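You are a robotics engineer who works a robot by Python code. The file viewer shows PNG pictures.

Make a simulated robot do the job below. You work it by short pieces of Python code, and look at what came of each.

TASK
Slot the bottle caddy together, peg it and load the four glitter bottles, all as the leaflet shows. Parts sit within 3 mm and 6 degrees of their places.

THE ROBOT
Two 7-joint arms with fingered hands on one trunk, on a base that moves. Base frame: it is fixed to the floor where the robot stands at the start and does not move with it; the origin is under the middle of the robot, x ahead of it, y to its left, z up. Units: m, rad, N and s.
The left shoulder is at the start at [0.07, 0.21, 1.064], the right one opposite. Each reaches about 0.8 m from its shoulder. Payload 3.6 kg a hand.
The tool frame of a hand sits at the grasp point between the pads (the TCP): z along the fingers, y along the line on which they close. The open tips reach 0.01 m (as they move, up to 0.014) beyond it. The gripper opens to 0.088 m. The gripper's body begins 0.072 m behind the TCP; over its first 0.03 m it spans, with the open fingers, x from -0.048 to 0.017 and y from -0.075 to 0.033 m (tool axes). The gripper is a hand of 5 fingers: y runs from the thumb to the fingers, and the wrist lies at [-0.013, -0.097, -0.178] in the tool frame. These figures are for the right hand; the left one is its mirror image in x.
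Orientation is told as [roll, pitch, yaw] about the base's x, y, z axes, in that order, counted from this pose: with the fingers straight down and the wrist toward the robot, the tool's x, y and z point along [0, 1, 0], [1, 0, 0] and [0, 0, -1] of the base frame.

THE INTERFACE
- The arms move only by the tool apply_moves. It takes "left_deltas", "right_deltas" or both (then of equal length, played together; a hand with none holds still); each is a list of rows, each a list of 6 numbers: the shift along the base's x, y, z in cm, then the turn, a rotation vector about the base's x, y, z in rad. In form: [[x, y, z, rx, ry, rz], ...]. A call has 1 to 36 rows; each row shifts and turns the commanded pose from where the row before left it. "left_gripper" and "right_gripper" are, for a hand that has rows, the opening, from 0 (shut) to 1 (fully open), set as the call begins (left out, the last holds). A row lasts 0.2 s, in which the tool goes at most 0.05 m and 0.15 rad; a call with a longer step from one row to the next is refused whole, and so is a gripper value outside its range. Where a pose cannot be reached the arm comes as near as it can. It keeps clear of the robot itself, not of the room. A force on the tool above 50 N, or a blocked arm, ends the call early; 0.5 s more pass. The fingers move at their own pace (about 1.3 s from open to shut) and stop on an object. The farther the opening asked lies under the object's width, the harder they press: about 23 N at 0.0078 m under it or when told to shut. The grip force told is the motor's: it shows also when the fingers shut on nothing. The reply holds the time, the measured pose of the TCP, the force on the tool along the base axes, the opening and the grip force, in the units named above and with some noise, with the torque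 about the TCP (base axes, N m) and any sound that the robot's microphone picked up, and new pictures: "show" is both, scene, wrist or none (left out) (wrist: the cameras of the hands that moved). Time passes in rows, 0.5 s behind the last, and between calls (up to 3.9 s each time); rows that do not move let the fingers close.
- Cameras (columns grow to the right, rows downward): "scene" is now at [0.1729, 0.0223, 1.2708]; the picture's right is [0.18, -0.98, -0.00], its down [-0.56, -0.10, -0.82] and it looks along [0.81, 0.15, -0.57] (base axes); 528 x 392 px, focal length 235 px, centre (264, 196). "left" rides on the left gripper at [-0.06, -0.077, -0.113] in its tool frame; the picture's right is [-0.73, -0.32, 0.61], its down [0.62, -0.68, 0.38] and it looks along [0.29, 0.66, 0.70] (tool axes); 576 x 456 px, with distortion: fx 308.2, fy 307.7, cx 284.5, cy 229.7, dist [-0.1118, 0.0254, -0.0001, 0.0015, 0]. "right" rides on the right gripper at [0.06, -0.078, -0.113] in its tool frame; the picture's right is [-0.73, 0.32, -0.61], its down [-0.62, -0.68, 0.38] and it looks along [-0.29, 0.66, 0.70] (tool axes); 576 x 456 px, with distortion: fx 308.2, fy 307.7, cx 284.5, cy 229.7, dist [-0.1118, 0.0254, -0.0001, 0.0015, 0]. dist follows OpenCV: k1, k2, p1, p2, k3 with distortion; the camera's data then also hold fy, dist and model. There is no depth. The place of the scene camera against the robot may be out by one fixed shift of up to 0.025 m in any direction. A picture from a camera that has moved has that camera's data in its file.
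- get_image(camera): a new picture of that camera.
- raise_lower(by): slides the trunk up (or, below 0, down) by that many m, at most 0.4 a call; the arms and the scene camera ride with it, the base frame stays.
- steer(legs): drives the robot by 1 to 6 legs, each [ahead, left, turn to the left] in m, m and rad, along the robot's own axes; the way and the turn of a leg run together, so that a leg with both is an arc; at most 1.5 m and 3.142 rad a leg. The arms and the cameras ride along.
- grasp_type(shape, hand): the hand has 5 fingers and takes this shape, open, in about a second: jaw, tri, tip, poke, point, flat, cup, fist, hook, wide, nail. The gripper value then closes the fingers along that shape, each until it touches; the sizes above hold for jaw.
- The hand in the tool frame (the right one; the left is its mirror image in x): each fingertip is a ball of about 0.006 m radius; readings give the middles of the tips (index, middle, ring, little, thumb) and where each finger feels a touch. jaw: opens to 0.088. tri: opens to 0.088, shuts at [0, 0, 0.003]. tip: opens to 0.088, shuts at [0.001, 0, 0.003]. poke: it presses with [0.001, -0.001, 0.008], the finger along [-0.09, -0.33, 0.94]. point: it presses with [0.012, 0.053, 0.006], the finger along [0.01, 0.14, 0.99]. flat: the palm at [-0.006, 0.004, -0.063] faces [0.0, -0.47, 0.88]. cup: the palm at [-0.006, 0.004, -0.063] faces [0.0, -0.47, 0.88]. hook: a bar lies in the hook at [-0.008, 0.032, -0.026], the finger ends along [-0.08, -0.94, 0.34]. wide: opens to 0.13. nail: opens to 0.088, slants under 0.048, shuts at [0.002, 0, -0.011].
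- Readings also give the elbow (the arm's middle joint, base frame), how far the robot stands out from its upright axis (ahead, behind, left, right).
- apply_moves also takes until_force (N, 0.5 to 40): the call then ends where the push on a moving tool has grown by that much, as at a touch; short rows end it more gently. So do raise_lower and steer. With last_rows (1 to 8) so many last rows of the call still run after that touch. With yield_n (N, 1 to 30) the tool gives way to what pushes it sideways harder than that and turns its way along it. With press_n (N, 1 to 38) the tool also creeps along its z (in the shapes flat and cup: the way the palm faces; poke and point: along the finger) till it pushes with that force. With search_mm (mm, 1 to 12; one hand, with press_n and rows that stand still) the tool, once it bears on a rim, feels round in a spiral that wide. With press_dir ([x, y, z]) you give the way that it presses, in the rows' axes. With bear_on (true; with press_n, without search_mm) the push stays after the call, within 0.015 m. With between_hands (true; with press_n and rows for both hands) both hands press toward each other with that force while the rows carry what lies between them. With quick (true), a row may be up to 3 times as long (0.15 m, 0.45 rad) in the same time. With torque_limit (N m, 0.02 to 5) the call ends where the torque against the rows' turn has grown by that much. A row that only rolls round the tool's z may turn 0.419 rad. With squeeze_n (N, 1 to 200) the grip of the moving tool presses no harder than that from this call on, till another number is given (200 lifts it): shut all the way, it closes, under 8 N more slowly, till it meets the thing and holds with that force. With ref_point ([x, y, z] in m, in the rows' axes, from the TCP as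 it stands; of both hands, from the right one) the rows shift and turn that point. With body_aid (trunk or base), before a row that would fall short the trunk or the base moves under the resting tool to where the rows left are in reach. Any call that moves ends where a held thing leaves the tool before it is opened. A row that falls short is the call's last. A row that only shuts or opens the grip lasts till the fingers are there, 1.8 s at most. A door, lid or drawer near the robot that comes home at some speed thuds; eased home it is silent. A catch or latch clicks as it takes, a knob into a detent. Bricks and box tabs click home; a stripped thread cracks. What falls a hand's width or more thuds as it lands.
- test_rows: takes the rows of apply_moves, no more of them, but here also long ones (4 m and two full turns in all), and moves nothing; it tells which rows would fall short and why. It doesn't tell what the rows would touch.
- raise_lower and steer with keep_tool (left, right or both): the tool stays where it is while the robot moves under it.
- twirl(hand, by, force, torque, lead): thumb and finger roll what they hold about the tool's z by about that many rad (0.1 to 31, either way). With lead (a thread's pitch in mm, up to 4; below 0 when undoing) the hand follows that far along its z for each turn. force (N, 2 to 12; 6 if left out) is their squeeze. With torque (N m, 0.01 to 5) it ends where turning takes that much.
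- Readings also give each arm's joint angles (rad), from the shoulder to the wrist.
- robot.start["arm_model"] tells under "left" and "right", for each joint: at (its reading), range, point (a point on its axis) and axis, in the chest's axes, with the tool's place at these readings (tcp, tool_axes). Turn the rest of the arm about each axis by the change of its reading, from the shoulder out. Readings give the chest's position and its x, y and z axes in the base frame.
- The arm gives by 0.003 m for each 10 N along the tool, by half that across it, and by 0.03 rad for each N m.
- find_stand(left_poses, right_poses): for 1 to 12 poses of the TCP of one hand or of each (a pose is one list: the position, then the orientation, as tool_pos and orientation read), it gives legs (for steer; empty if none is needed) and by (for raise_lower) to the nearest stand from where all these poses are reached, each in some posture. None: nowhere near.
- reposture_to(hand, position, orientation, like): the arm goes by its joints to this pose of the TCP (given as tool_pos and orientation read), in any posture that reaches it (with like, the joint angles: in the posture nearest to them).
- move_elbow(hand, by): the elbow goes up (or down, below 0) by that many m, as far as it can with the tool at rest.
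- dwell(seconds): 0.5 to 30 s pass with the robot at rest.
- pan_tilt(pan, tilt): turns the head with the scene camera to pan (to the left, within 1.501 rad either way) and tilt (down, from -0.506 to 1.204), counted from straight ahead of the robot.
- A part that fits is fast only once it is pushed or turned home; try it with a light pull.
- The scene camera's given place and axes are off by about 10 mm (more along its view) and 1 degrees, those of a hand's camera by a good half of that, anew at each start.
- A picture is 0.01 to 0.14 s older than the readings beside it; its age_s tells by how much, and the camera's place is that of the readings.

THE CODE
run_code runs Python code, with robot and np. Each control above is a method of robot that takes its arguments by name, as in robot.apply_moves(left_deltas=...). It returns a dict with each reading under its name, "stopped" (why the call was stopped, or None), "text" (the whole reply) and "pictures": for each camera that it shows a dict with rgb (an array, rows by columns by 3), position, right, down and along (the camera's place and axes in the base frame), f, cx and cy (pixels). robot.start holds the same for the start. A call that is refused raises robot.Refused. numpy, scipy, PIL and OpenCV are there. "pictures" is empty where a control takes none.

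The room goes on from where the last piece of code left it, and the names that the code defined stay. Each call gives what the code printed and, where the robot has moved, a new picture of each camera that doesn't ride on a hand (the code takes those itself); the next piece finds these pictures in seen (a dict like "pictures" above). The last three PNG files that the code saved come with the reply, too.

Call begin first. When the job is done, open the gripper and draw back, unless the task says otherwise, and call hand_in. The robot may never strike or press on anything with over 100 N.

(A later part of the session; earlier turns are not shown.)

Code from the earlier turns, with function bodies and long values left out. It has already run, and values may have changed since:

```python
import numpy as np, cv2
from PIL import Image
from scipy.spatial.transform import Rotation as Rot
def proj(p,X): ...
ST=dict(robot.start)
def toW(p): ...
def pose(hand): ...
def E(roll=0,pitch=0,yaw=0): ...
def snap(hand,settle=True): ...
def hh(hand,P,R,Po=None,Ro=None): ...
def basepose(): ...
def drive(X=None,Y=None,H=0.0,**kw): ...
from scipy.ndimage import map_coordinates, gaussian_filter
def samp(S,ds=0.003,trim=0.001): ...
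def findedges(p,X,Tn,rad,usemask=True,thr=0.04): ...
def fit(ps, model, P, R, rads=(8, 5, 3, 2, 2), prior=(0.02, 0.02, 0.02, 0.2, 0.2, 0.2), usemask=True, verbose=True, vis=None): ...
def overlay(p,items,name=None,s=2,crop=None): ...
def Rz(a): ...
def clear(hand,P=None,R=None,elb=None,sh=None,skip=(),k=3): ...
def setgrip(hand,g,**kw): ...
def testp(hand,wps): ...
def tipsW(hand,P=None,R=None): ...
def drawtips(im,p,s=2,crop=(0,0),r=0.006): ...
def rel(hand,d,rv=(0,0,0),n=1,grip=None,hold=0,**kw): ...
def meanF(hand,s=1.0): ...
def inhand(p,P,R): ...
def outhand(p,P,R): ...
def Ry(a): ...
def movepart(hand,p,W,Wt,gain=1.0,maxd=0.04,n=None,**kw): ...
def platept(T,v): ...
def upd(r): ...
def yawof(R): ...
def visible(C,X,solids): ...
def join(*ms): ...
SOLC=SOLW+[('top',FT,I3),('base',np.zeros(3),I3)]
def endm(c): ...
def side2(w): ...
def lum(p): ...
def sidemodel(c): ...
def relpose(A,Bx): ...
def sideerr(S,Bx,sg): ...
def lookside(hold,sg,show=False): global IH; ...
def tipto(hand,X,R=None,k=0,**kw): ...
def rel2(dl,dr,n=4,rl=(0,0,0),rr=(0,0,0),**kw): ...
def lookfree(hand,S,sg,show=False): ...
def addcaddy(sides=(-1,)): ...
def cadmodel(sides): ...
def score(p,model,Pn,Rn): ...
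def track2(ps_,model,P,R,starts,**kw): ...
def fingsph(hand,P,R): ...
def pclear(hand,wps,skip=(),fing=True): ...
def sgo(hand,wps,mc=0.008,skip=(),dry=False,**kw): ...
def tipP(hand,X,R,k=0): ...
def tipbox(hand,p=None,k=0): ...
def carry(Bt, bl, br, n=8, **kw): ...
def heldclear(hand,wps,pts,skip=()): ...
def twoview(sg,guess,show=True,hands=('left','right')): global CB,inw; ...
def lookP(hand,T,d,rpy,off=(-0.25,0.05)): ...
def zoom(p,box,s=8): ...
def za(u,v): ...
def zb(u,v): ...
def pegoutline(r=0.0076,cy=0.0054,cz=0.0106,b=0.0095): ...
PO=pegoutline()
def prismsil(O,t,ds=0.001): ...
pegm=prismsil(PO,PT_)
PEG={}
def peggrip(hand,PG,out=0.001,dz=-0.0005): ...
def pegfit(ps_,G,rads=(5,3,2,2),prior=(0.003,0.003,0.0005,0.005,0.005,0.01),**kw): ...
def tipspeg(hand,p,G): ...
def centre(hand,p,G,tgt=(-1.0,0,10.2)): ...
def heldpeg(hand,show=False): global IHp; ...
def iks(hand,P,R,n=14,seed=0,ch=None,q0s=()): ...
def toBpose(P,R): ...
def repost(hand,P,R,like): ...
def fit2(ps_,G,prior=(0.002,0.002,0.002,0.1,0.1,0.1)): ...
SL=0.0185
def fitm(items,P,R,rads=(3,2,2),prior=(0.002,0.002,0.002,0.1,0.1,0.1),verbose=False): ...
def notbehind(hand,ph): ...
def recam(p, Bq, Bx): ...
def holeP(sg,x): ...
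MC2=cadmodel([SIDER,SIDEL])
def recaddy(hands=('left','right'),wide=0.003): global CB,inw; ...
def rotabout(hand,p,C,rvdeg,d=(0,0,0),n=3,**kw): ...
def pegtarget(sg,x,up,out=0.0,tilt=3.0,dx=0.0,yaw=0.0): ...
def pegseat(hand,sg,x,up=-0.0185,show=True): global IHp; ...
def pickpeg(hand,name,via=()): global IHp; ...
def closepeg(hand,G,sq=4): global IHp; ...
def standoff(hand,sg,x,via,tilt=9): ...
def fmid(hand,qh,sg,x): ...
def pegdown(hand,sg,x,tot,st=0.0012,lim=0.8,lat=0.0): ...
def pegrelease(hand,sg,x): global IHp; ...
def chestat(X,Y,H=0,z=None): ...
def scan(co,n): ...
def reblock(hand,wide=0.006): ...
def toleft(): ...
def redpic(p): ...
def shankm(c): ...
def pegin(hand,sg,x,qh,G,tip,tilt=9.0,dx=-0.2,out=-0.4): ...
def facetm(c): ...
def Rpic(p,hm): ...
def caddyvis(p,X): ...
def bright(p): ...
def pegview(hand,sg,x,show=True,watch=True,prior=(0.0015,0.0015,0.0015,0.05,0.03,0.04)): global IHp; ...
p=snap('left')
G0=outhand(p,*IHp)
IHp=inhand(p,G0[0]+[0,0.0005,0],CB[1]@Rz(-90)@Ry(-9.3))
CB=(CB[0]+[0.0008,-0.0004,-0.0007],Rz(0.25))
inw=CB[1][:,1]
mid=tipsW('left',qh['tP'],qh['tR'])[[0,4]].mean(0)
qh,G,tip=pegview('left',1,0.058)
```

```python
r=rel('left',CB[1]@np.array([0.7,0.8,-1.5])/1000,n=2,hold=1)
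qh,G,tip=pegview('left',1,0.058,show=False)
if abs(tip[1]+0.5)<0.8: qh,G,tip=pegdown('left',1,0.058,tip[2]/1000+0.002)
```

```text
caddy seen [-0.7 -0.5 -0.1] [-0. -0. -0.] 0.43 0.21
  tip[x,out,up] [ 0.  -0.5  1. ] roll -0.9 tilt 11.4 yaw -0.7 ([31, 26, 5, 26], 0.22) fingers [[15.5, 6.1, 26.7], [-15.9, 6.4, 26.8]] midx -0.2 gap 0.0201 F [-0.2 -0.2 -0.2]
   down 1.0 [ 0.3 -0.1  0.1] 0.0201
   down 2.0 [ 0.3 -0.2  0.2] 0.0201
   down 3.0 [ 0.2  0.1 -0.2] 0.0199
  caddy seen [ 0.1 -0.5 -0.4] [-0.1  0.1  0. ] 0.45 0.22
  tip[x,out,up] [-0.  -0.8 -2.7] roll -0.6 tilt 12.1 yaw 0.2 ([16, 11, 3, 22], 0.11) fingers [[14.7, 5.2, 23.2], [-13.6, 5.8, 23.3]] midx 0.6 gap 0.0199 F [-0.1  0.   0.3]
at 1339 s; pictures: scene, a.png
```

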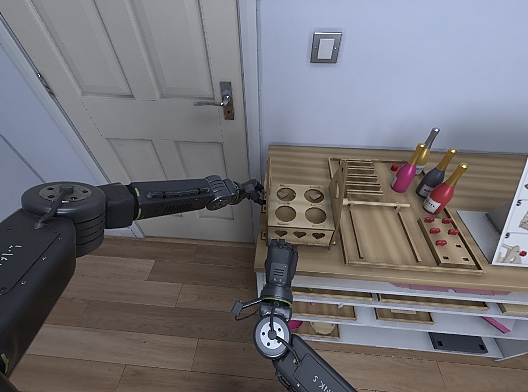

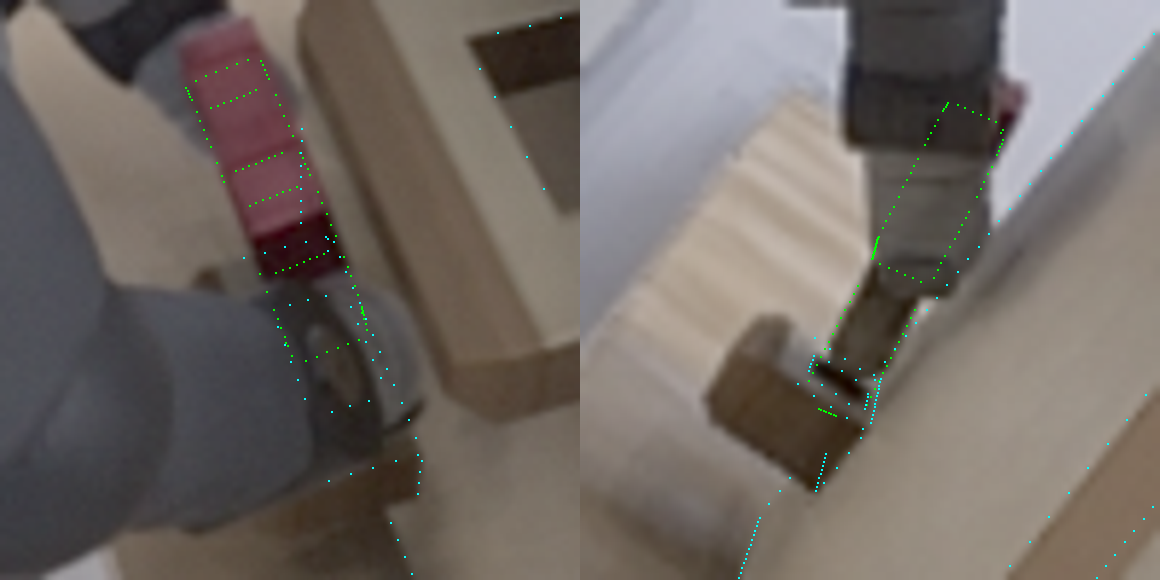

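```python
def itemscore(items,G):
    s=0
    for p,model,vis in items:
        M,Tn=model(G[1].T@(p['position']-G[0]));X=G[0]+M@G[1].T
        e,n,ok=findedges(p,X,Tn@G[1].T,2,True,thr=0.06)
        if vis is not None:ok&=vis(p,X)
        s+=(ok*np.exp(-(((proj(p,X)-e)*n).sum(1)/0.45)**2)).sum()
    return s
def pegview(hand,sg,x,show=True,watch=True,prior=(0.0015,0.0015,0.0015,0.05,0.03,0.04),dzs=(0,0.003,0.006,0.009)):
    global IHp
    o='left' if hand=='right' else 'right'
    ph=snap(hand);lum(ph);pr_=(0.003,0.003,0.002,0.002,0.002,0.01)
    Bh=fit([ph],MC2,*CB,rads=(5,3,2,2),prior=pr_,verbose=False);qh=recam(ph,Bh,CB)
    G0=outhand(qh,*IHp);vis=notbehind(hand,qh);rh=redpic(qh);items=[(rh,pegm,caddyvis),(Rpic(qh,rh['hm']),facetm,caddyvis)]
    if watch:
        pw=snap(o,settle=False);lum(pw);Bw=fit([pw],MC2,*CB,rads=(5,3,2,2),prior=pr_,verbose=False);qw=recam(pw,Bw,CB)
        rw=redpic(qw);rw['hm']=rw['hm']*0;lw=dict(qw);lw['hm']=rw['hm'];zt=platept(CB,holeP(sg,x))[2]
        items+=[(rw,pegm,vis),(lw,shankm,lambda p,X:vis(p,X)&(X[:,2]>zt+0.0015))]
        print('  caddy seen',((Bh[0]-CB[0])*1000).round(1),((Bw[0]-CB[0])*1000).round(1),round(yawof(Bh[1]),2),round(yawof(Bw[1]),2))
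    res=[]
    for dz in dzs:
        G,q=fitm(items,G0[0]+G0[1][:,2]*dz,G0[1],rads=(4,3,2,2),prior=prior);res.append((itemscore(items,G)+(3 if dz==0 else 0),dz,G,q))
    sc,dz,G,q=max(res,key=lambda v:v[0]);IHp=inhand(qh,*G)
    tip=((platept(G,[0,0,-SL])-CB[0])@CB[1]-holeP(sg,x))*[1,sg,1]*1000
    a=Rot.from_matrix((CB[1]@Rz(-sg*90)).T@G[1]).as_euler('xyz',degrees=True)
    ft=fmid(hand,qh,sg,x)
    print('  tip[x,out,up]',tip.round(1),'roll %.1f tilt %.1f yaw %.1f'%(a[0],-a[1],a[2]),'score',[int(v[0]) for v in res],'fingers',ft.round(1).tolist(),'midx %.1f'%ft[:,0].mean(),'gap',ST[hand+'_finger_gap'],'F',toW(ST[hand+'_mean force']).round(1))
    if show:
        ims=[]
        for q_,w,mm in((qh,50,join(pegm,facetm)),(qw,36,join(pegm,shankm)) if watch else (qh,90,pegm)):
            u=proj(q_,G[0]-[0,0,0.005]);box=(u[0]-w,u[1]-w,u[0]+w,u[1]+w)
            ims.append(overlay(bright(q_),[(mm,*G),(MC2,*CB)],None,290/w,crop=box))
        I_=Image.new('RGB',(1160,580));I_.paste(ims[0],(0,0));I_.paste(ims[1],(580,0));I_.save('a.png')
    return qh,G,tip
qh,G,tip=pegview('left',1,0.058);print(ST['left_touch'])
```

```text
caddy seen [ 0.  -0.5 -0.3] [ 0.1 -0.  -0.1] 0.45 0.22
  tip[x,out,up] [0.1 0.3 2.5] roll -0.9 tilt 11.9 yaw -0.3 score [49, 64, 65, 58] fingers [[14.7, 5.2, 23.2], [-13.5, 5.8, 23.3]] midx 0.6 gap 0.0199 F [ 0.2 -0.2  0.2]
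[[-0.0011, 0.0098, 0.003], None, None, None, [-0.0013, -0.0096, 0.0003]]
at 1339 s; pictures: scene, a.png
```

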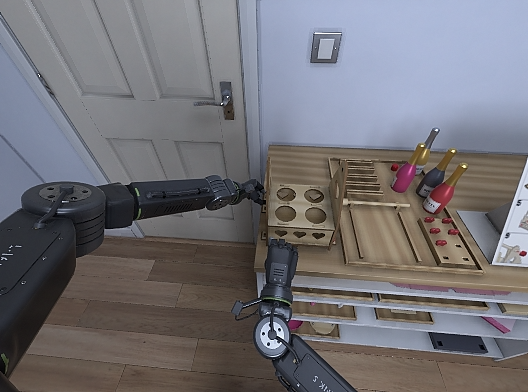

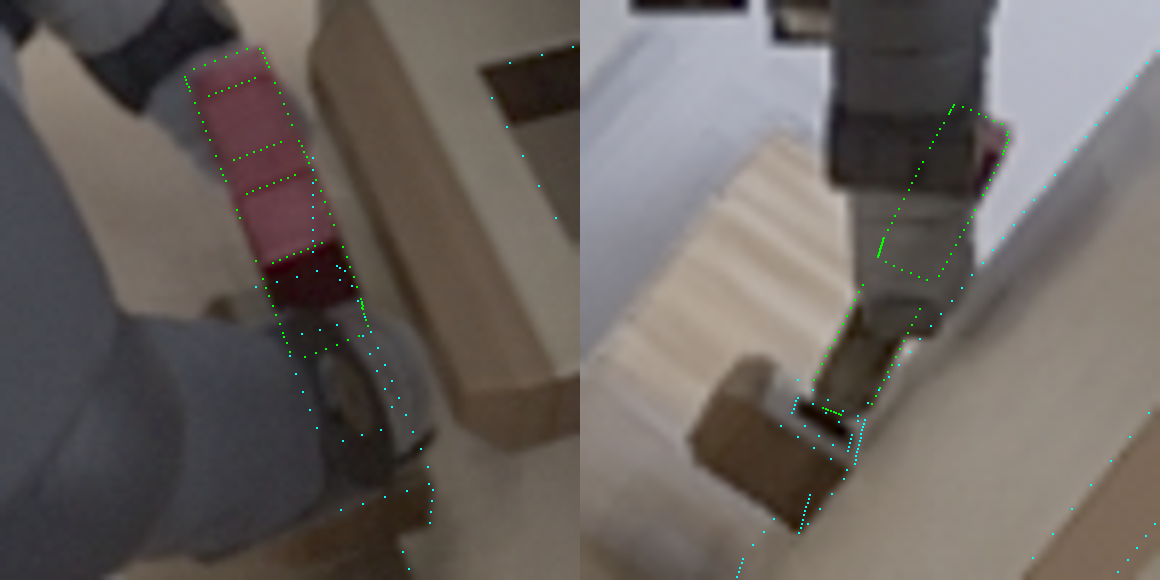

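```python
mid=tipsW('left',qh['tP'],qh['tR'])[[0,4]].mean(0)
r=rotabout('left',qh,mid,np.array([1.7,0,0]),d=CB[1]@np.array([-0.2,-1.4,-1.2])/1000,n=3,hold=1)
qh,G,tip=pegview('left',1,0.058,show=False)
if abs(tip[1]+0.5)<0.8 and abs(tip[0])<1: qh,G,tip=pegdown('left',1,0.058,tip[2]/1000+0.0028)
```

```text
caddy seen [0.1 0.3 0.3] [ 0.5 -0.1 -0.2] 0.51 0.26
  tip[x,out,up] [-0.6  0.5  0.6] roll -1.1 tilt 9.9 yaw -0.3 score [56, 47, 44, 17] fingers [[14.3, 4.6, 21.3], [-13.9, 5.3, 21.4]] midx 0.2 gap 0.0199 F [-0.   0.4 -0.2]
at 1341 s; pictures: scene
```

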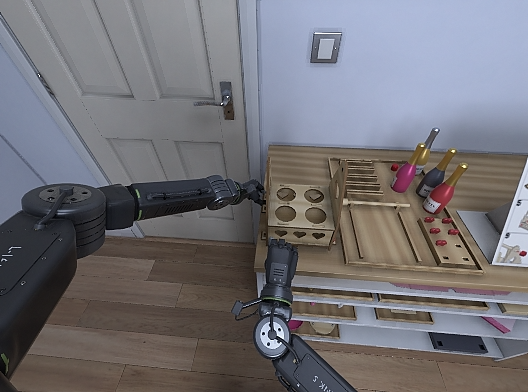

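```python
r=rel('left',CB[1]@np.array([0.3,-1.1,0])/1000,n=2,hold=1)
qh,G,tip=pegview('left',1,0.058,show=True)
if abs(tip[1]+0.5)<0.8 and abs(tip[0])<1: qh,G,tip=pegdown('left',1,0.058,tip[2]/1000+0.0028)
```

```text
caddy seen [-0.3  0.3 -0.7] [-0.1  0.   0.1] 0.4 0.21
  tip[x,out,up] [-0.3  0.1  0.7] roll -1.1 tilt 10.5 yaw -1.1 score [45, 30, 20, 31] fingers [[14.8, 4.3, 21.4], [-13.4, 4.9, 21.4]] midx 0.7 gap 0.0199 F [ 0.1 -0.1 -0.5]
   down 1.2 [-0.2 -0.1 -0.3] 0.0199
   down 2.3 [ 0.1 -0.1  0.1] 0.0199
   down 3.5 [-0.3  0.1 -0.2] 0.0197
  caddy seen [-0.8 -0.2 -0.9] [-0.   0.   0.1] 0.28 0.21
  tip[x,out,up] [-0.  -1.  -2.1] roll -1.1 tilt 10.5 yaw -1.5 score [42, 34, 32, 18] fingers [[15.0, 3.8, 18.5], [-13.4, 3.9, 19.0]] midx 0.8 gap 0.0197 F [0.2 0.  0.2]
at 1346 s; pictures: scene, a.png
```

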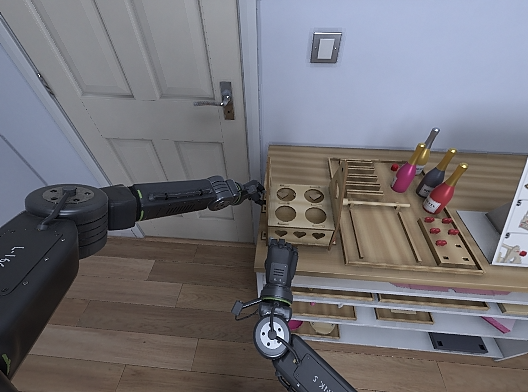

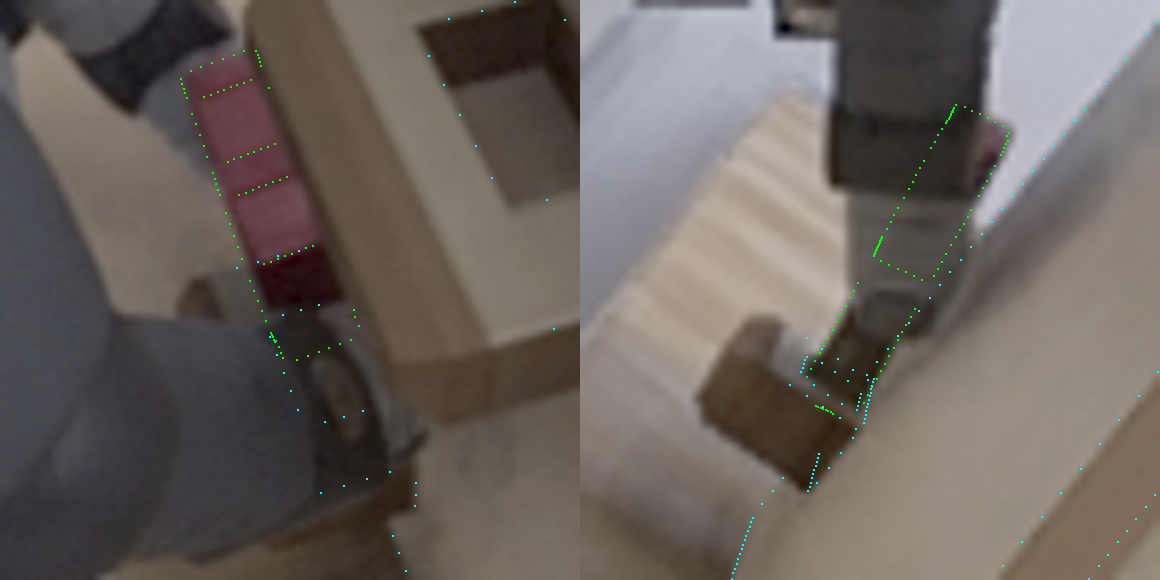

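```python
qh,G,tip=pegdown('left',1,0.058,0.0012)
def pegseat(hand,sg,x,up=-0.0185,show=True):
    global IHp
    ph=snap(hand);IHp=inhand(ph,*pegtarget(sg,x,up,0,0))
    return pegview(hand,sg,x,show,dzs=(0,0.004,0.008,0.013))
if tip[2]<-2.4: qh,G,tip=pegrelease('left',1,0.058)
```

```text
down 1.2 [-0.4  0.1  0. ] 0.0197
  caddy seen [-1.2  0.5 -1. ] [0.3 0.7 0.1] 0.38 0.24
  tip[x,out,up] [ 0.4 -1.  -4. ] roll -1.1 tilt 10.2 yaw -1.1 score [39, 35, 18, 20] fingers [[16.2, 4.2, 17.1], [-13.9, 3.4, 16.5]] midx 1.1 gap 0.0167 F [-0.3  0.4  0.2]
  caddy seen [-0.3  0.  -0.6] [0.5 0.6 0. ] 0.38 0.24
  tip[x,out,up] [ -0.2   0.1 -18.4] roll -0.7 tilt -0.5 yaw -2.6 score [82, 40, 42, 52] fingers [[20.9, 16.8, 26.5], [-23.4, 15.9, 25.5]] midx -1.2 gap 0.0321 F [0.2 0.1 0.2]
at 1354 s; pictures: scene, b.png, a.png
```

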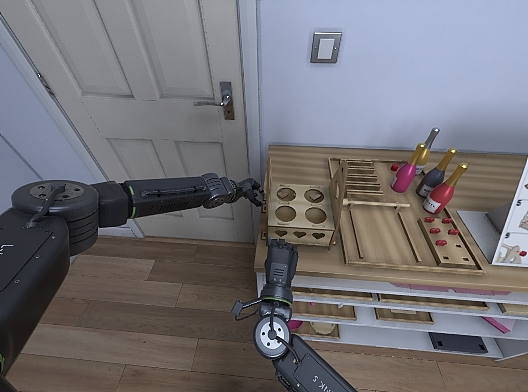

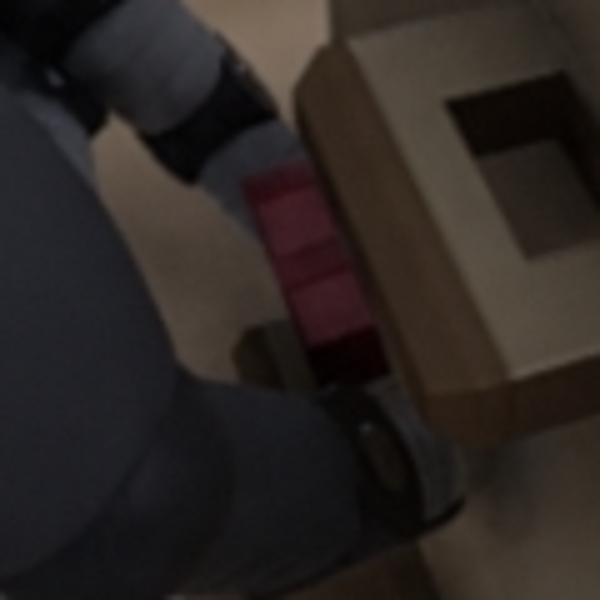

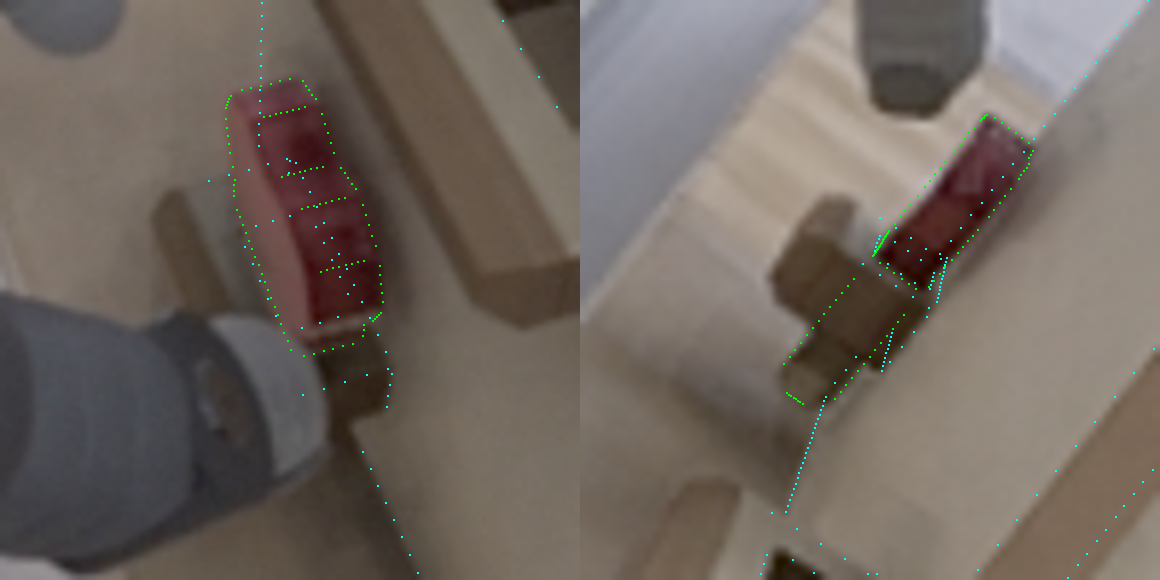

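```python
def toblock(name):
    PL,RL=pose('left');b=basepose()
    sgo('left',[(PL+[-0.005,0.05,0.015],RL),(np.array([0.44,0.25,0.95]),E(-35,0,0)),(np.array([0.385,b[1]+0.34,0.98]),E(-30,0,45))],mc=0.003)
    print(ST['left_joint angles'],'hh',hh('left',*pose('left')))
    sgo('right',[(np.array([0.372,b[1]-0.015,0.917]),E(0,-60,-6))],mc=0.02)
    drive(-0.085,-0.78);print(clear('left'),clear('right'))
    Pg,Rg=peggrip('left',PEG[name])
    sgo('left',[(Pg+[-0.03,-0.01,0.09],E(-30,0,70)),(Pg+[-0.015,0,0.06],Rg)]);print(ST['left_joint angles'],clear('left'))
    reblock('left')
    Pg,Rg=peggrip('left',PEG[name]);t=testp('left',[(Pg,Rg),(Pg+[0,0,0.03],Rg)]);print(t)
    if not t[1].startswith('every'):raise Exception('reach')
    return pickpeg('left',name)
p,G=toblock('L1');print(ST['left_joint angles'])
```

```text
left clear [(0.0054, 'caddy', 'f4'), (0.0194, 'cs1_0', 'f4'), (0.0251, 'cs1_2', 'cam')] 
[1.269, 1.562, -1.641, 2.283, 0.508, -0.949, 2.11] hh 0.22241195568208091
right clear [(0.0545, 'caddy', 'f4'), (0.056, 'cs1_0', 'f4'), (0.0669, 'cs1_1', 'f4')] 
base [-0.0808 -0.7824  0.0018] None
[(0.131, 'pegs', 'palm'), (0.148, 'rimF', 'palm'), (0.151, 'leaflet', 'palm')] [(0.097, 'table', 'palm'), (0.114, 'leaflet', 'palm'), (0.139, 'leafstand', 'palm')]
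left clear [(0.0425, 'pegs', 'f4'), (0.0777, 'leaflet', 'cam'), (0.0813, 'rimF', 'f0')] 
[1.531, 1.084, -2.042, 1.831, 0.63, -1.407, 2.815] [(0.056, 'pegs', 'palm'), (0.075, 'leaflet', 'cam'), (0.081, 'rimF', 'palm')]
track [ 491.7 -395.7  844.7] rpy [-0.01 -0.02  0.25] score 155/364
  block shift [ 1.7 -0.7  0.7]
(2, 'every row is in reach')
left clear [(0.0331, 'pegs', 'f4'), (0.068, 'leaflet', 'cam'), (0.0736, 'rimF', 'palm')] 
gop err [-1.3  0.4 -0.1] [ 0.1 -0.1 -0.3]
fit [ 465.9 -371.8  845.2] rpy [-0.01 -0.19  1.66] n 38 inl 38 med 0.18
[[0.2, 21.5, 34.7], [-1.5, -22.4, 35.6]] [(0.023, 'pegs', 'palm'), (0.051, 'leaflet', 'cam'), (0.051, 'rimF', 'palm')]
fit [ 467.  -371.5  845.1] rpy [-0.02 -0.1   1.59] n 70 inl 49 med 0.45
[[-0.1, 20.7, 10.1], [-1.7, -23.2, 11.1]] [ 0.1  0.3 -0.1]
fit [ 466.9 -371.   845.1] rpy [-0.03 -0.01  1.55] n 70 inl 50 med 0.32
[[-0.2, 21.1, 10.6], [-1.8, -22.8, 11.5]]
fit [ 467.8 -371.3  845. ] rpy [-0.04  0.03  1.52] n 68 inl 53 med 0.33
[[-1.3, 21.9, 10.3], [-2.8, -22.0, 11.2]]
[1.384, 0.981, -2.028, 1.653, 0.579, -1.297, 2.875]
at 1379 s; pictures: scene, c.png, a.png
```

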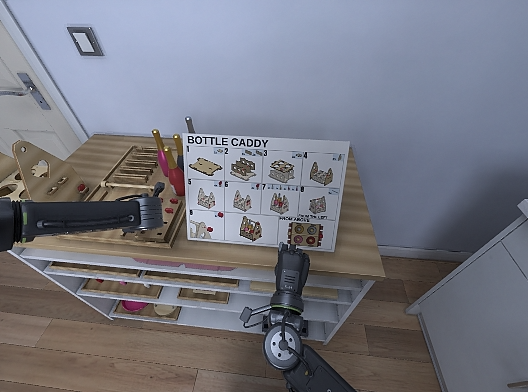

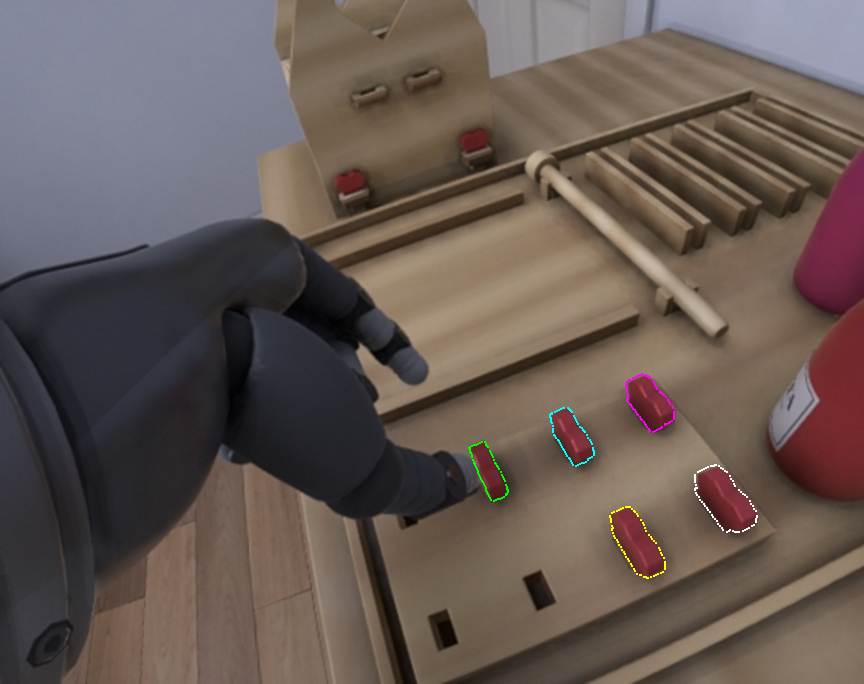

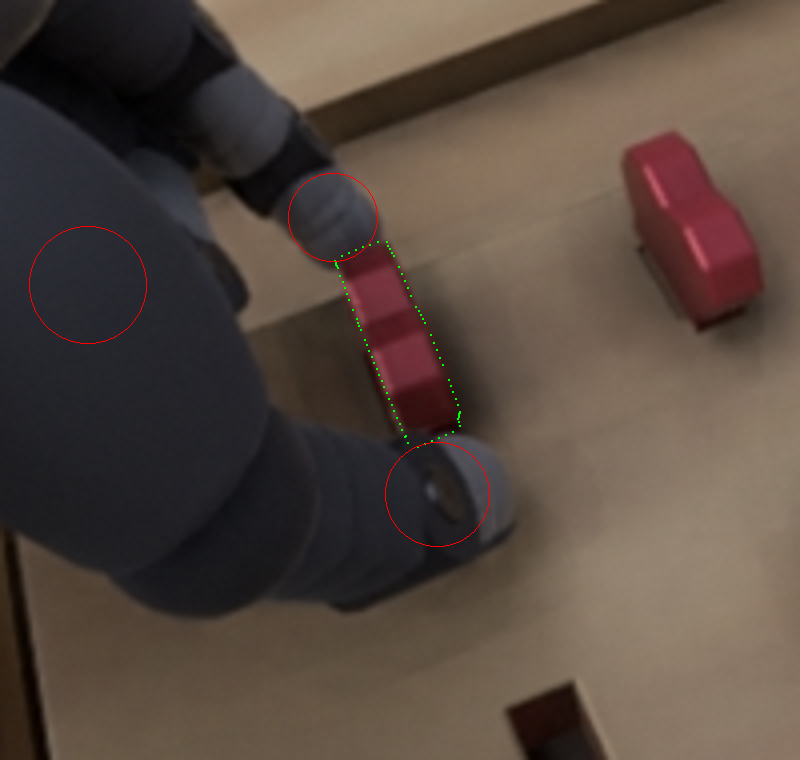

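```python
rel('left',[0.0005,0.0003,-0.001],n=2,hold=1);p=snap('left');G=pegfit([p],G);print(tipspeg('left',p,G))
p,G=closepeg('left',G)
r=rel('left',[0,0,0.006],n=3,until_force=3);p,G=heldpeg('left')
r=rel('left',[0,0,0.02],n=4,until_force=3);p,G=heldpeg('left','a.png');PEG.pop('L1');print(ST['left_joint angles'])
```

```text
fit [ 466.  -371.2  845. ] rpy [-0.05  0.08  1.53] n 66 inl 46 med 0.46
[[-0.2, 23.6, 8.0], [-1.7, -20.3, 8.9]]
fit [ 466.3 -371.2  854.7] rpy [-0.05  0.78  1.06] n 58 inl 48 med 0.18
gap 0.0127 [[-0.4, 14.0, -0.8], [-1.0, -11.8, -0.4]] [[-0.0006, 0.0102, 0.0032], None, None, None, [-0.0001, -0.0084, 0.0017]]
fit [ 465.2 -371.4  860.8] rpy [-0.05  1.31  0.29] n 57 inl 49 med 0.18
   tips [[0.6, 14.2, -1.9], [-0.8, -12.4, -0.7]] gap 0.0124 gf 4.2 F [-0.1 -0.7 -0.1] [1, 0, 0, 0, 1]
fit [ 465.7 -371.2  881.2] rpy [-0.05  1.43 -1.47] n 59 inl 35 med 0.44
   tips [[-0.1, 14.2, -2.5], [-0.5, -11.1, -1.2]] gap 0.0143 gf 3.9 F [ 0.2  0.  -0. ] [1, 0, 0, 0, 1]
[1.424, 1.019, -2.002, 1.705, 0.6, -1.337, 2.829]
at 1386 s; pictures: scene, b.png, a.png
```

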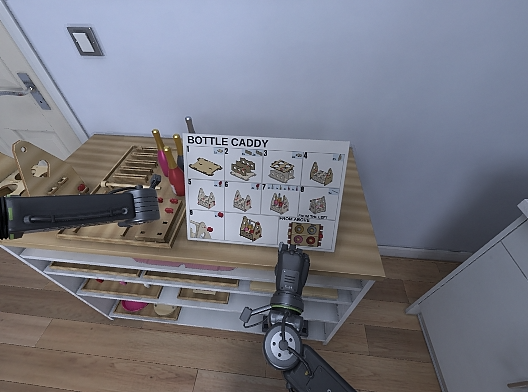

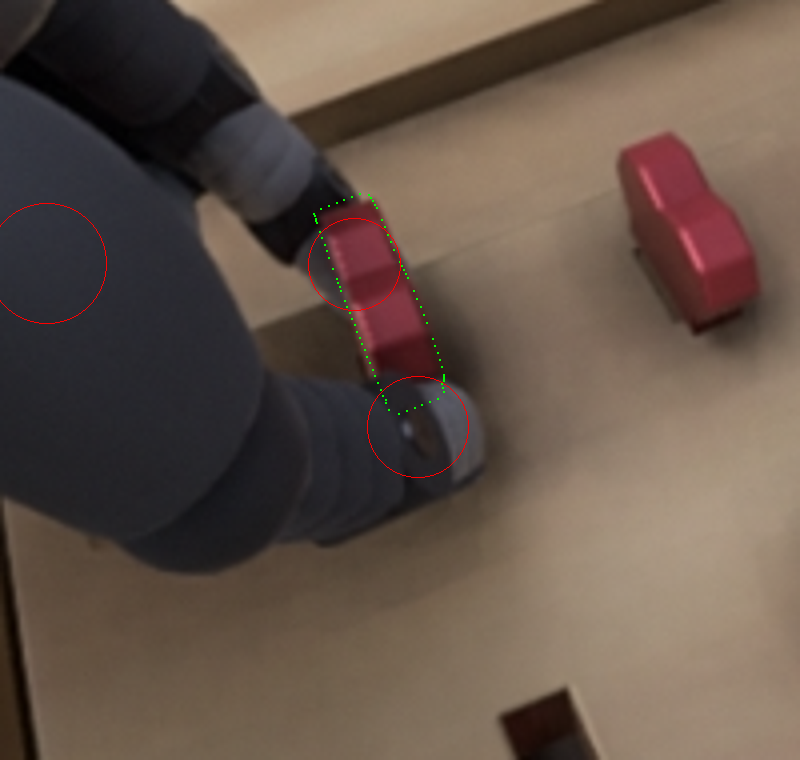

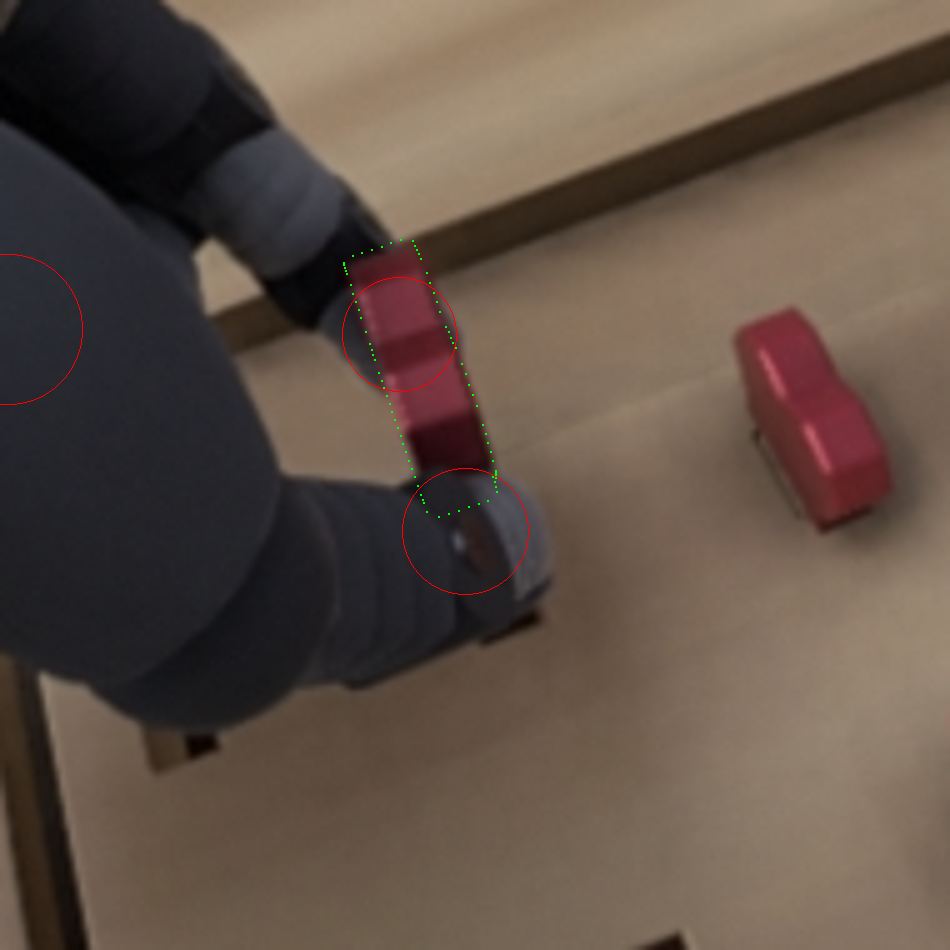

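```python
H0=np.array([0.4664,-0.3712,0.8445])
def backinblock(hand,H0):
    p,G=heldpeg(hand);tipw=platept(G,[0,0,-SL]);print('tip-hole',((tipw-H0)*1000).round(1))
    rel(hand,H0+[0,0,0.003]-tipw,n=4,hold=1)
    p,G=heldpeg(hand,'a.png');tipw=platept(G,[0,0,-SL]);print('tip-hole',((tipw-H0)*1000).round(1));return p,G,tipw
p,G,tipw=backinblock('left',H0)
```

```text
fit [ 465.6 -371.2  881. ] rpy [-0.06  1.94 -2.04] n 58 inl 38 med 0.39
   tips [[-0.1, 14.3, -2.5], [-0.3, -11.1, -1.1]] gap 0.0143 gf 4.1 F [0.1 0.  0.1] [1, 0, 0, 0, 1]
tip-hole [-1.4 -0.  18. ]
fit [ 468.7 -371.4  866. ] rpy [-0.07 -0.75  2.11] n 58 inl 42 med 0.29
   tips [[-0.3, 12.5, -1.2], [-1.2, -12.3, 0.5]] gap 0.0149 gf 3.8 F [-0.3  0.2 -0.1] [1, 0, 0, 0, 1]
tip-hole [ 2.5 -0.2  3. ]
at 1388 s; pictures: scene, a.png
```

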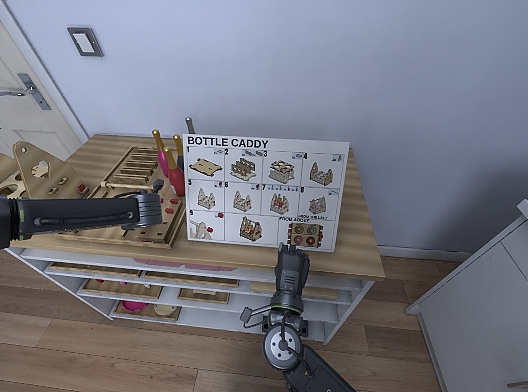

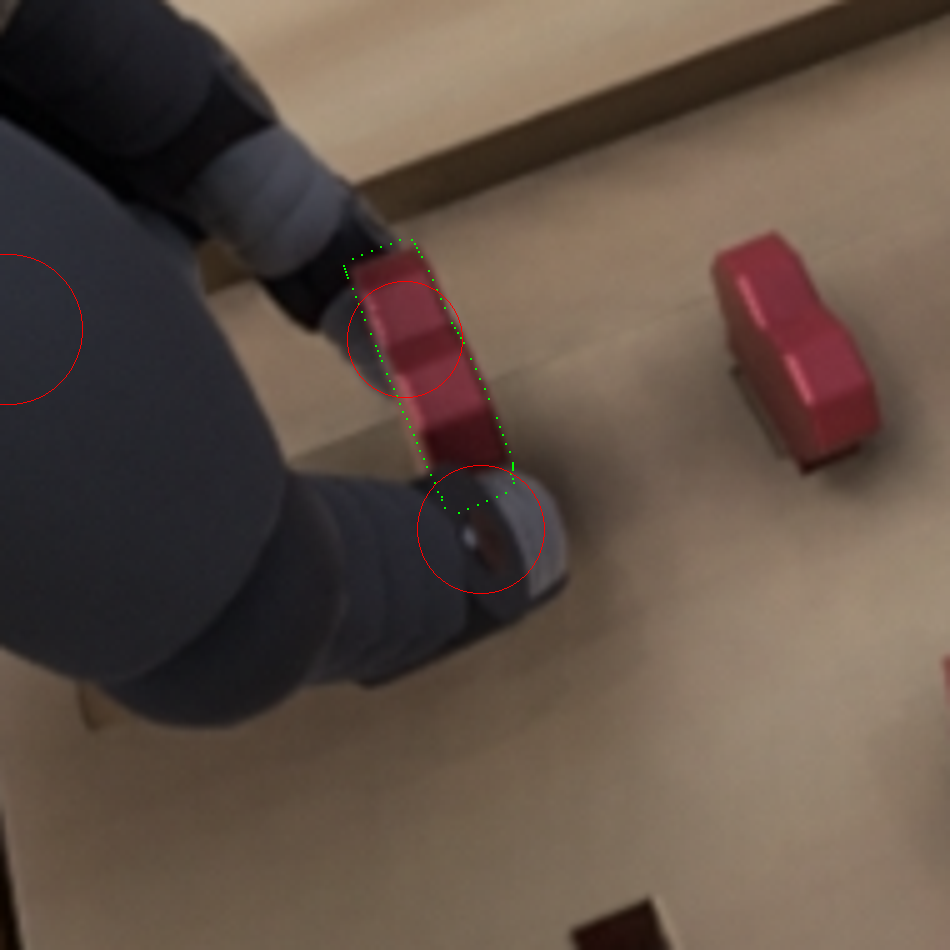

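```python
def holerel(p,ref='L2',d=-0.0398):
    G2=fit([redpic(p)],pegm,*PEG[ref],rads=(5,3,2,2),prior=(0.004,0.004,0.0003,0.003,0.003,0.005),verbose=False)
    return G2[0]+Rz(0.75)@np.array([d,0,0])
for i in range(3):
    p,G=heldpeg('left','a.png');Hh=holerel(p);e=platept(G,[0,0,-SL])-Hh;print('tip-hole',(e*1000).round(1))
    if np.abs(e[:2]).max()<0.0006:break
    rel('left',[-e[0]*0.8,-e[1]*0.8,0.002-e[2]],n=2,hold=1)
```

```text
fit [ 468.2 -371.3  865.8] rpy [ 0.   -0.37  1.25] n 58 inl 41 med 0.28
   tips [[-0.8, 14.5, -2.8], [-1.2, -12.2, -1.0]] gap 0.0123 gf 4.0 F [ 0.   0.  -0.1] [1, 0, 0, 0, 1]
tip-hole [ 2.3 -0.4  1.9]
fit [ 466.4 -372.2  866. ] rpy [ 0.02 -0.29  1.6 ] n 58 inl 43 med 0.3
   tips [[-0.6, 14.5, -2.9], [-1.2, -12.2, -1.0]] gap 0.0123 gf 3.6 F [ 0.   0.5 -0.4] [1, 0, 0, 0, 1]
tip-hole [ 0. -1.  2.]
fit [ 466.5 -371.4  865.9] rpy [ 0.1  -0.03  1.07] n 58 inl 43 med 0.22
   tips [[-0.6, 14.5, -2.8], [-1.0, -12.2, -0.9]] gap 0.0123 gf 4.4 F [0.  0.2 0.2] [1, 0, 0, 0, 1]
tip-hole [-0.2 -0.3  2. ]
at 1391 s; pictures: scene, a.png
```

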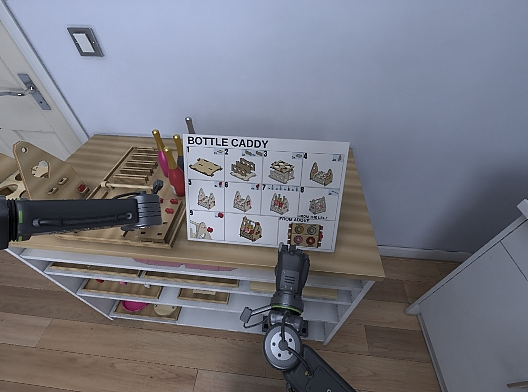

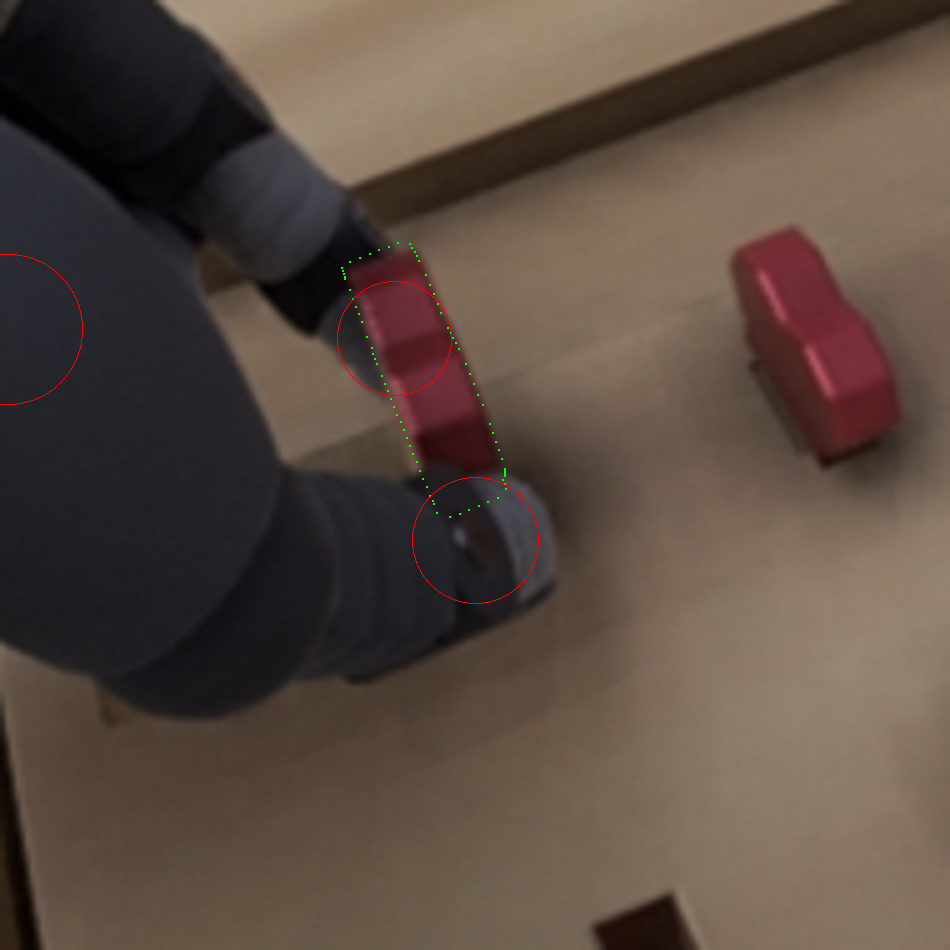

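```python
for i in range(5):
    rel('left',[0,0,-0.0015],n=2,hold=1);F=meanF('left',0.5);print(i,F.round(1),ST['left_touch'])
    if np.linalg.norm(F)>0.9:break
p,G=heldpeg('left','a.png');print('tip-hole',((platept(G,[0,0,-SL])-holerel(p))*1000).round(1))
```

```text
0 [0.5 0.2 1. ] [[-0.0008, 0.0101, 0.0035], None, None, None, [-0.0009, -0.0088, 0.002]]
fit [ 464.6 -369.9  864.5] rpy [ 0.15 -0.01  1.11] n 58 inl 49 med 0.24
   tips [[-0.5, 13.0, -3.2], [-0.3, -12.2, -1.2]] gap 0.0123 gf 3.5 F [ 0.  -0.2  1.8] [1, 0, 0, 0, 1]
tip-hole [-1.8  0.8  0.6]
at 1392 s; pictures: scene, a.png
```

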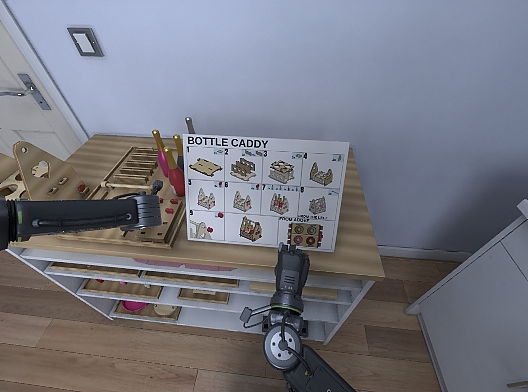

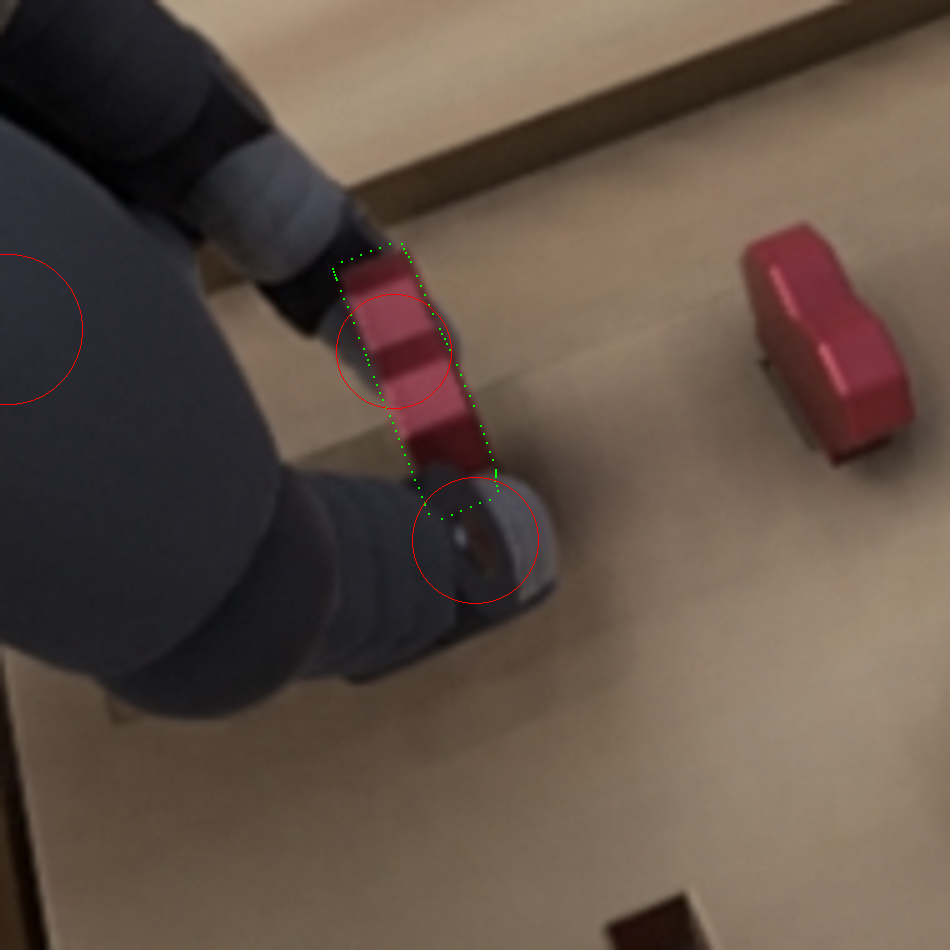

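```python
rel('left',[0.0005,0,0.0012],n=2,hold=1)
for i in range(3):
    p,G=heldpeg('left','a.png');Hh=holerel(p);e=platept(G,[0,0,-SL])-Hh;print('tip-hole',(e*1000).round(1))
    if np.abs(e[:2]).max()<0.0005:break
    rel('left',[-e[0]*0.8,-e[1]*0.8,0],n=2,hold=1)
for i in range(5):
    rel('left',[0,0,-0.001],n=2,hold=1);F=meanF('left',0.5);p=snap('left',settle=False);G=fit([redpic(p)],pegm,*outhand(p,*IHp),rads=(4,2,2),prior=(0.001,0.0003,0.002,0.03,0.1,0.1),verbose=False)
    print(i,F.round(1),((platept(G,[0,0,-SL])-holerel(p))*1000).round(1))
    if np.linalg.norm(F)>0.9:break
p,G=heldpeg('left','a.png')
```

```text
fit [ 464.2 -370.7  865. ] rpy [ 0.23  1.6  -0.98] n 59 inl 52 med 0.32
   tips [[-0.3, 12.9, -0.2], [-0.1, -11.9, 0.3]] gap 0.0131 gf 4.2 F [-0.2 -0.2 -0.2] [1, 0, 0, 0, 1]
tip-hole [-1.9  0.1  1. ]
fit [ 467.9 -371.4  864.6] rpy [0.24 0.95 0.13] n 58 inl 42 med 0.24
   tips [[-0.7, 12.9, -0.4], [-1.0, -11.9, 0.1]] gap 0.0138 gf 4.0 F [-0.1  0.1  0.2] [1, 0, 0, 0, 1]
tip-hole [1.  0.1 0.6]
fit [ 466.8 -372.   864.8] rpy [0.21 0.85 0.25] n 59 inl 41 med 0.2
   tips [[-0.7, 12.9, -0.5], [-1.1, -11.9, 0.0]] gap 0.0138 gf 3.6 F [ 0.1  0.  -0.4] [1, 0, 0, 0, 1]
tip-hole [-0.  -0.3  0.8]
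0 [-0.2  0.2  0.1] [-0.8  0.1  0.3]
1 [-0.2  0.4 -0.3] [-1.1  0.1 -1.2]
2 [-0.1  0.2 -0. ] [ 0.3  0.7 -3.3]
3 [ 0.4 -0.5 -0.2] [ 0.2  0.8 -3.8]
4 [ 0.2 -0.4  0.3] [ 1.2  0.7 -3.2]
fit [ 467.  -370.8  860.8] rpy [ 0.06 -0.53  1.88] n 57 inl 50 med 0.3
   tips [[-1.6, 13.1, -2.1], [-1.2, -12.3, -0.9]] gap 0.0124 gf 3.9 F [ 0.1 -0.3 -0. ] [1, 0, 0, 0, 1]
at 1403 s; pictures: scene, a.png
```

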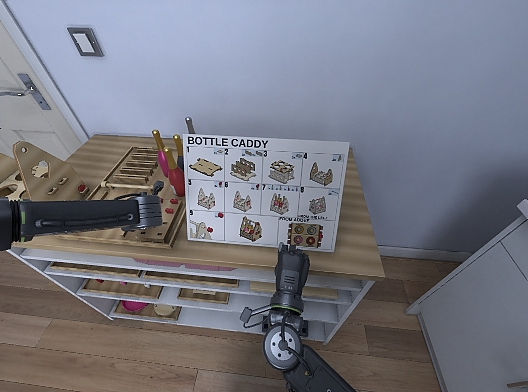

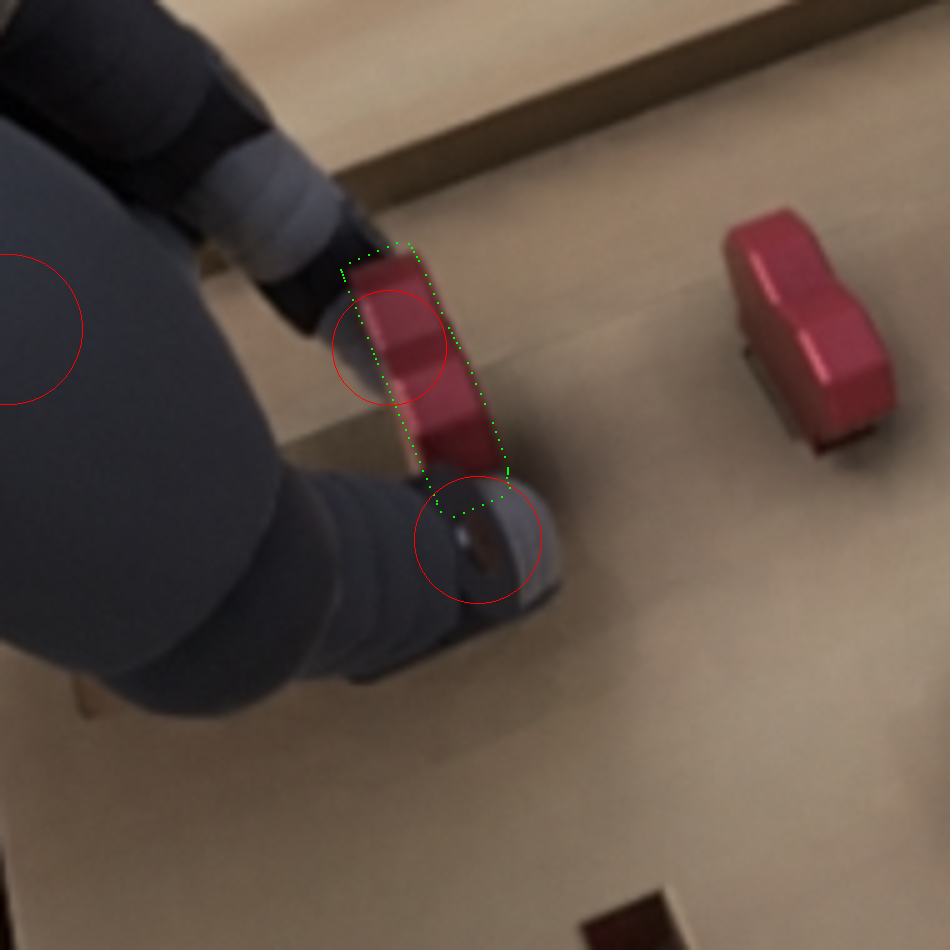

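```python
for i in range(2):
    rel('left',[0,0,-0.001],n=2,hold=1);F=meanF('left',0.5);print(F.round(1))
    if np.linalg.norm(F)>0.9:break
setgrip('left',0.34);upd(robot.dwell(seconds=0.5))
p=snap('left');G=(holerel(p),Rz(0.8));G=pegfit([p],G);print(tipspeg('left',p,G))
def centre2(hand,p,G,tgt=(-1.3,0,10.3),n=3):
    for i in range(n):
        t=np.array(tipspeg(hand,p,G)).mean(0);d=(np.array(tgt)-t)/1000
        if abs(d[0])<0.0007 and abs(d[1])<0.0012 and abs(d[2])<0.0006:break
        rel(hand,G[1]@d*0.7,n=2,hold=1);p=snap(hand);G=pegfit([p],G);print(tipspeg(hand,p,G))
    drawtips(overlay(p,[(pegm,*G)],s=4,crop=(190,190,390,380)),p,s=4,crop=(190,190)).save('a.png');return p,G
p,G=centre2('left',p,G)
```

```text
[ 0.1 -0.6  0. ]
[ 0.1 -1.   0.3]
fit [ 467.1 -370.5  845.5] rpy [-0.    0.09  0.98] n 59 inl 40 med 0.41
[[-0.5, 22.4, 12.0], [-1.6, -20.9, 12.5]]
fit [ 467.7 -370.2  845.4] rpy [-0.01  0.16  1.11] n 70 inl 53 med 0.32
[[-1.4, 21.0, 10.6], [-2.5, -22.3, 11.1]]
at 1410 s; pictures: scene, a.png
```

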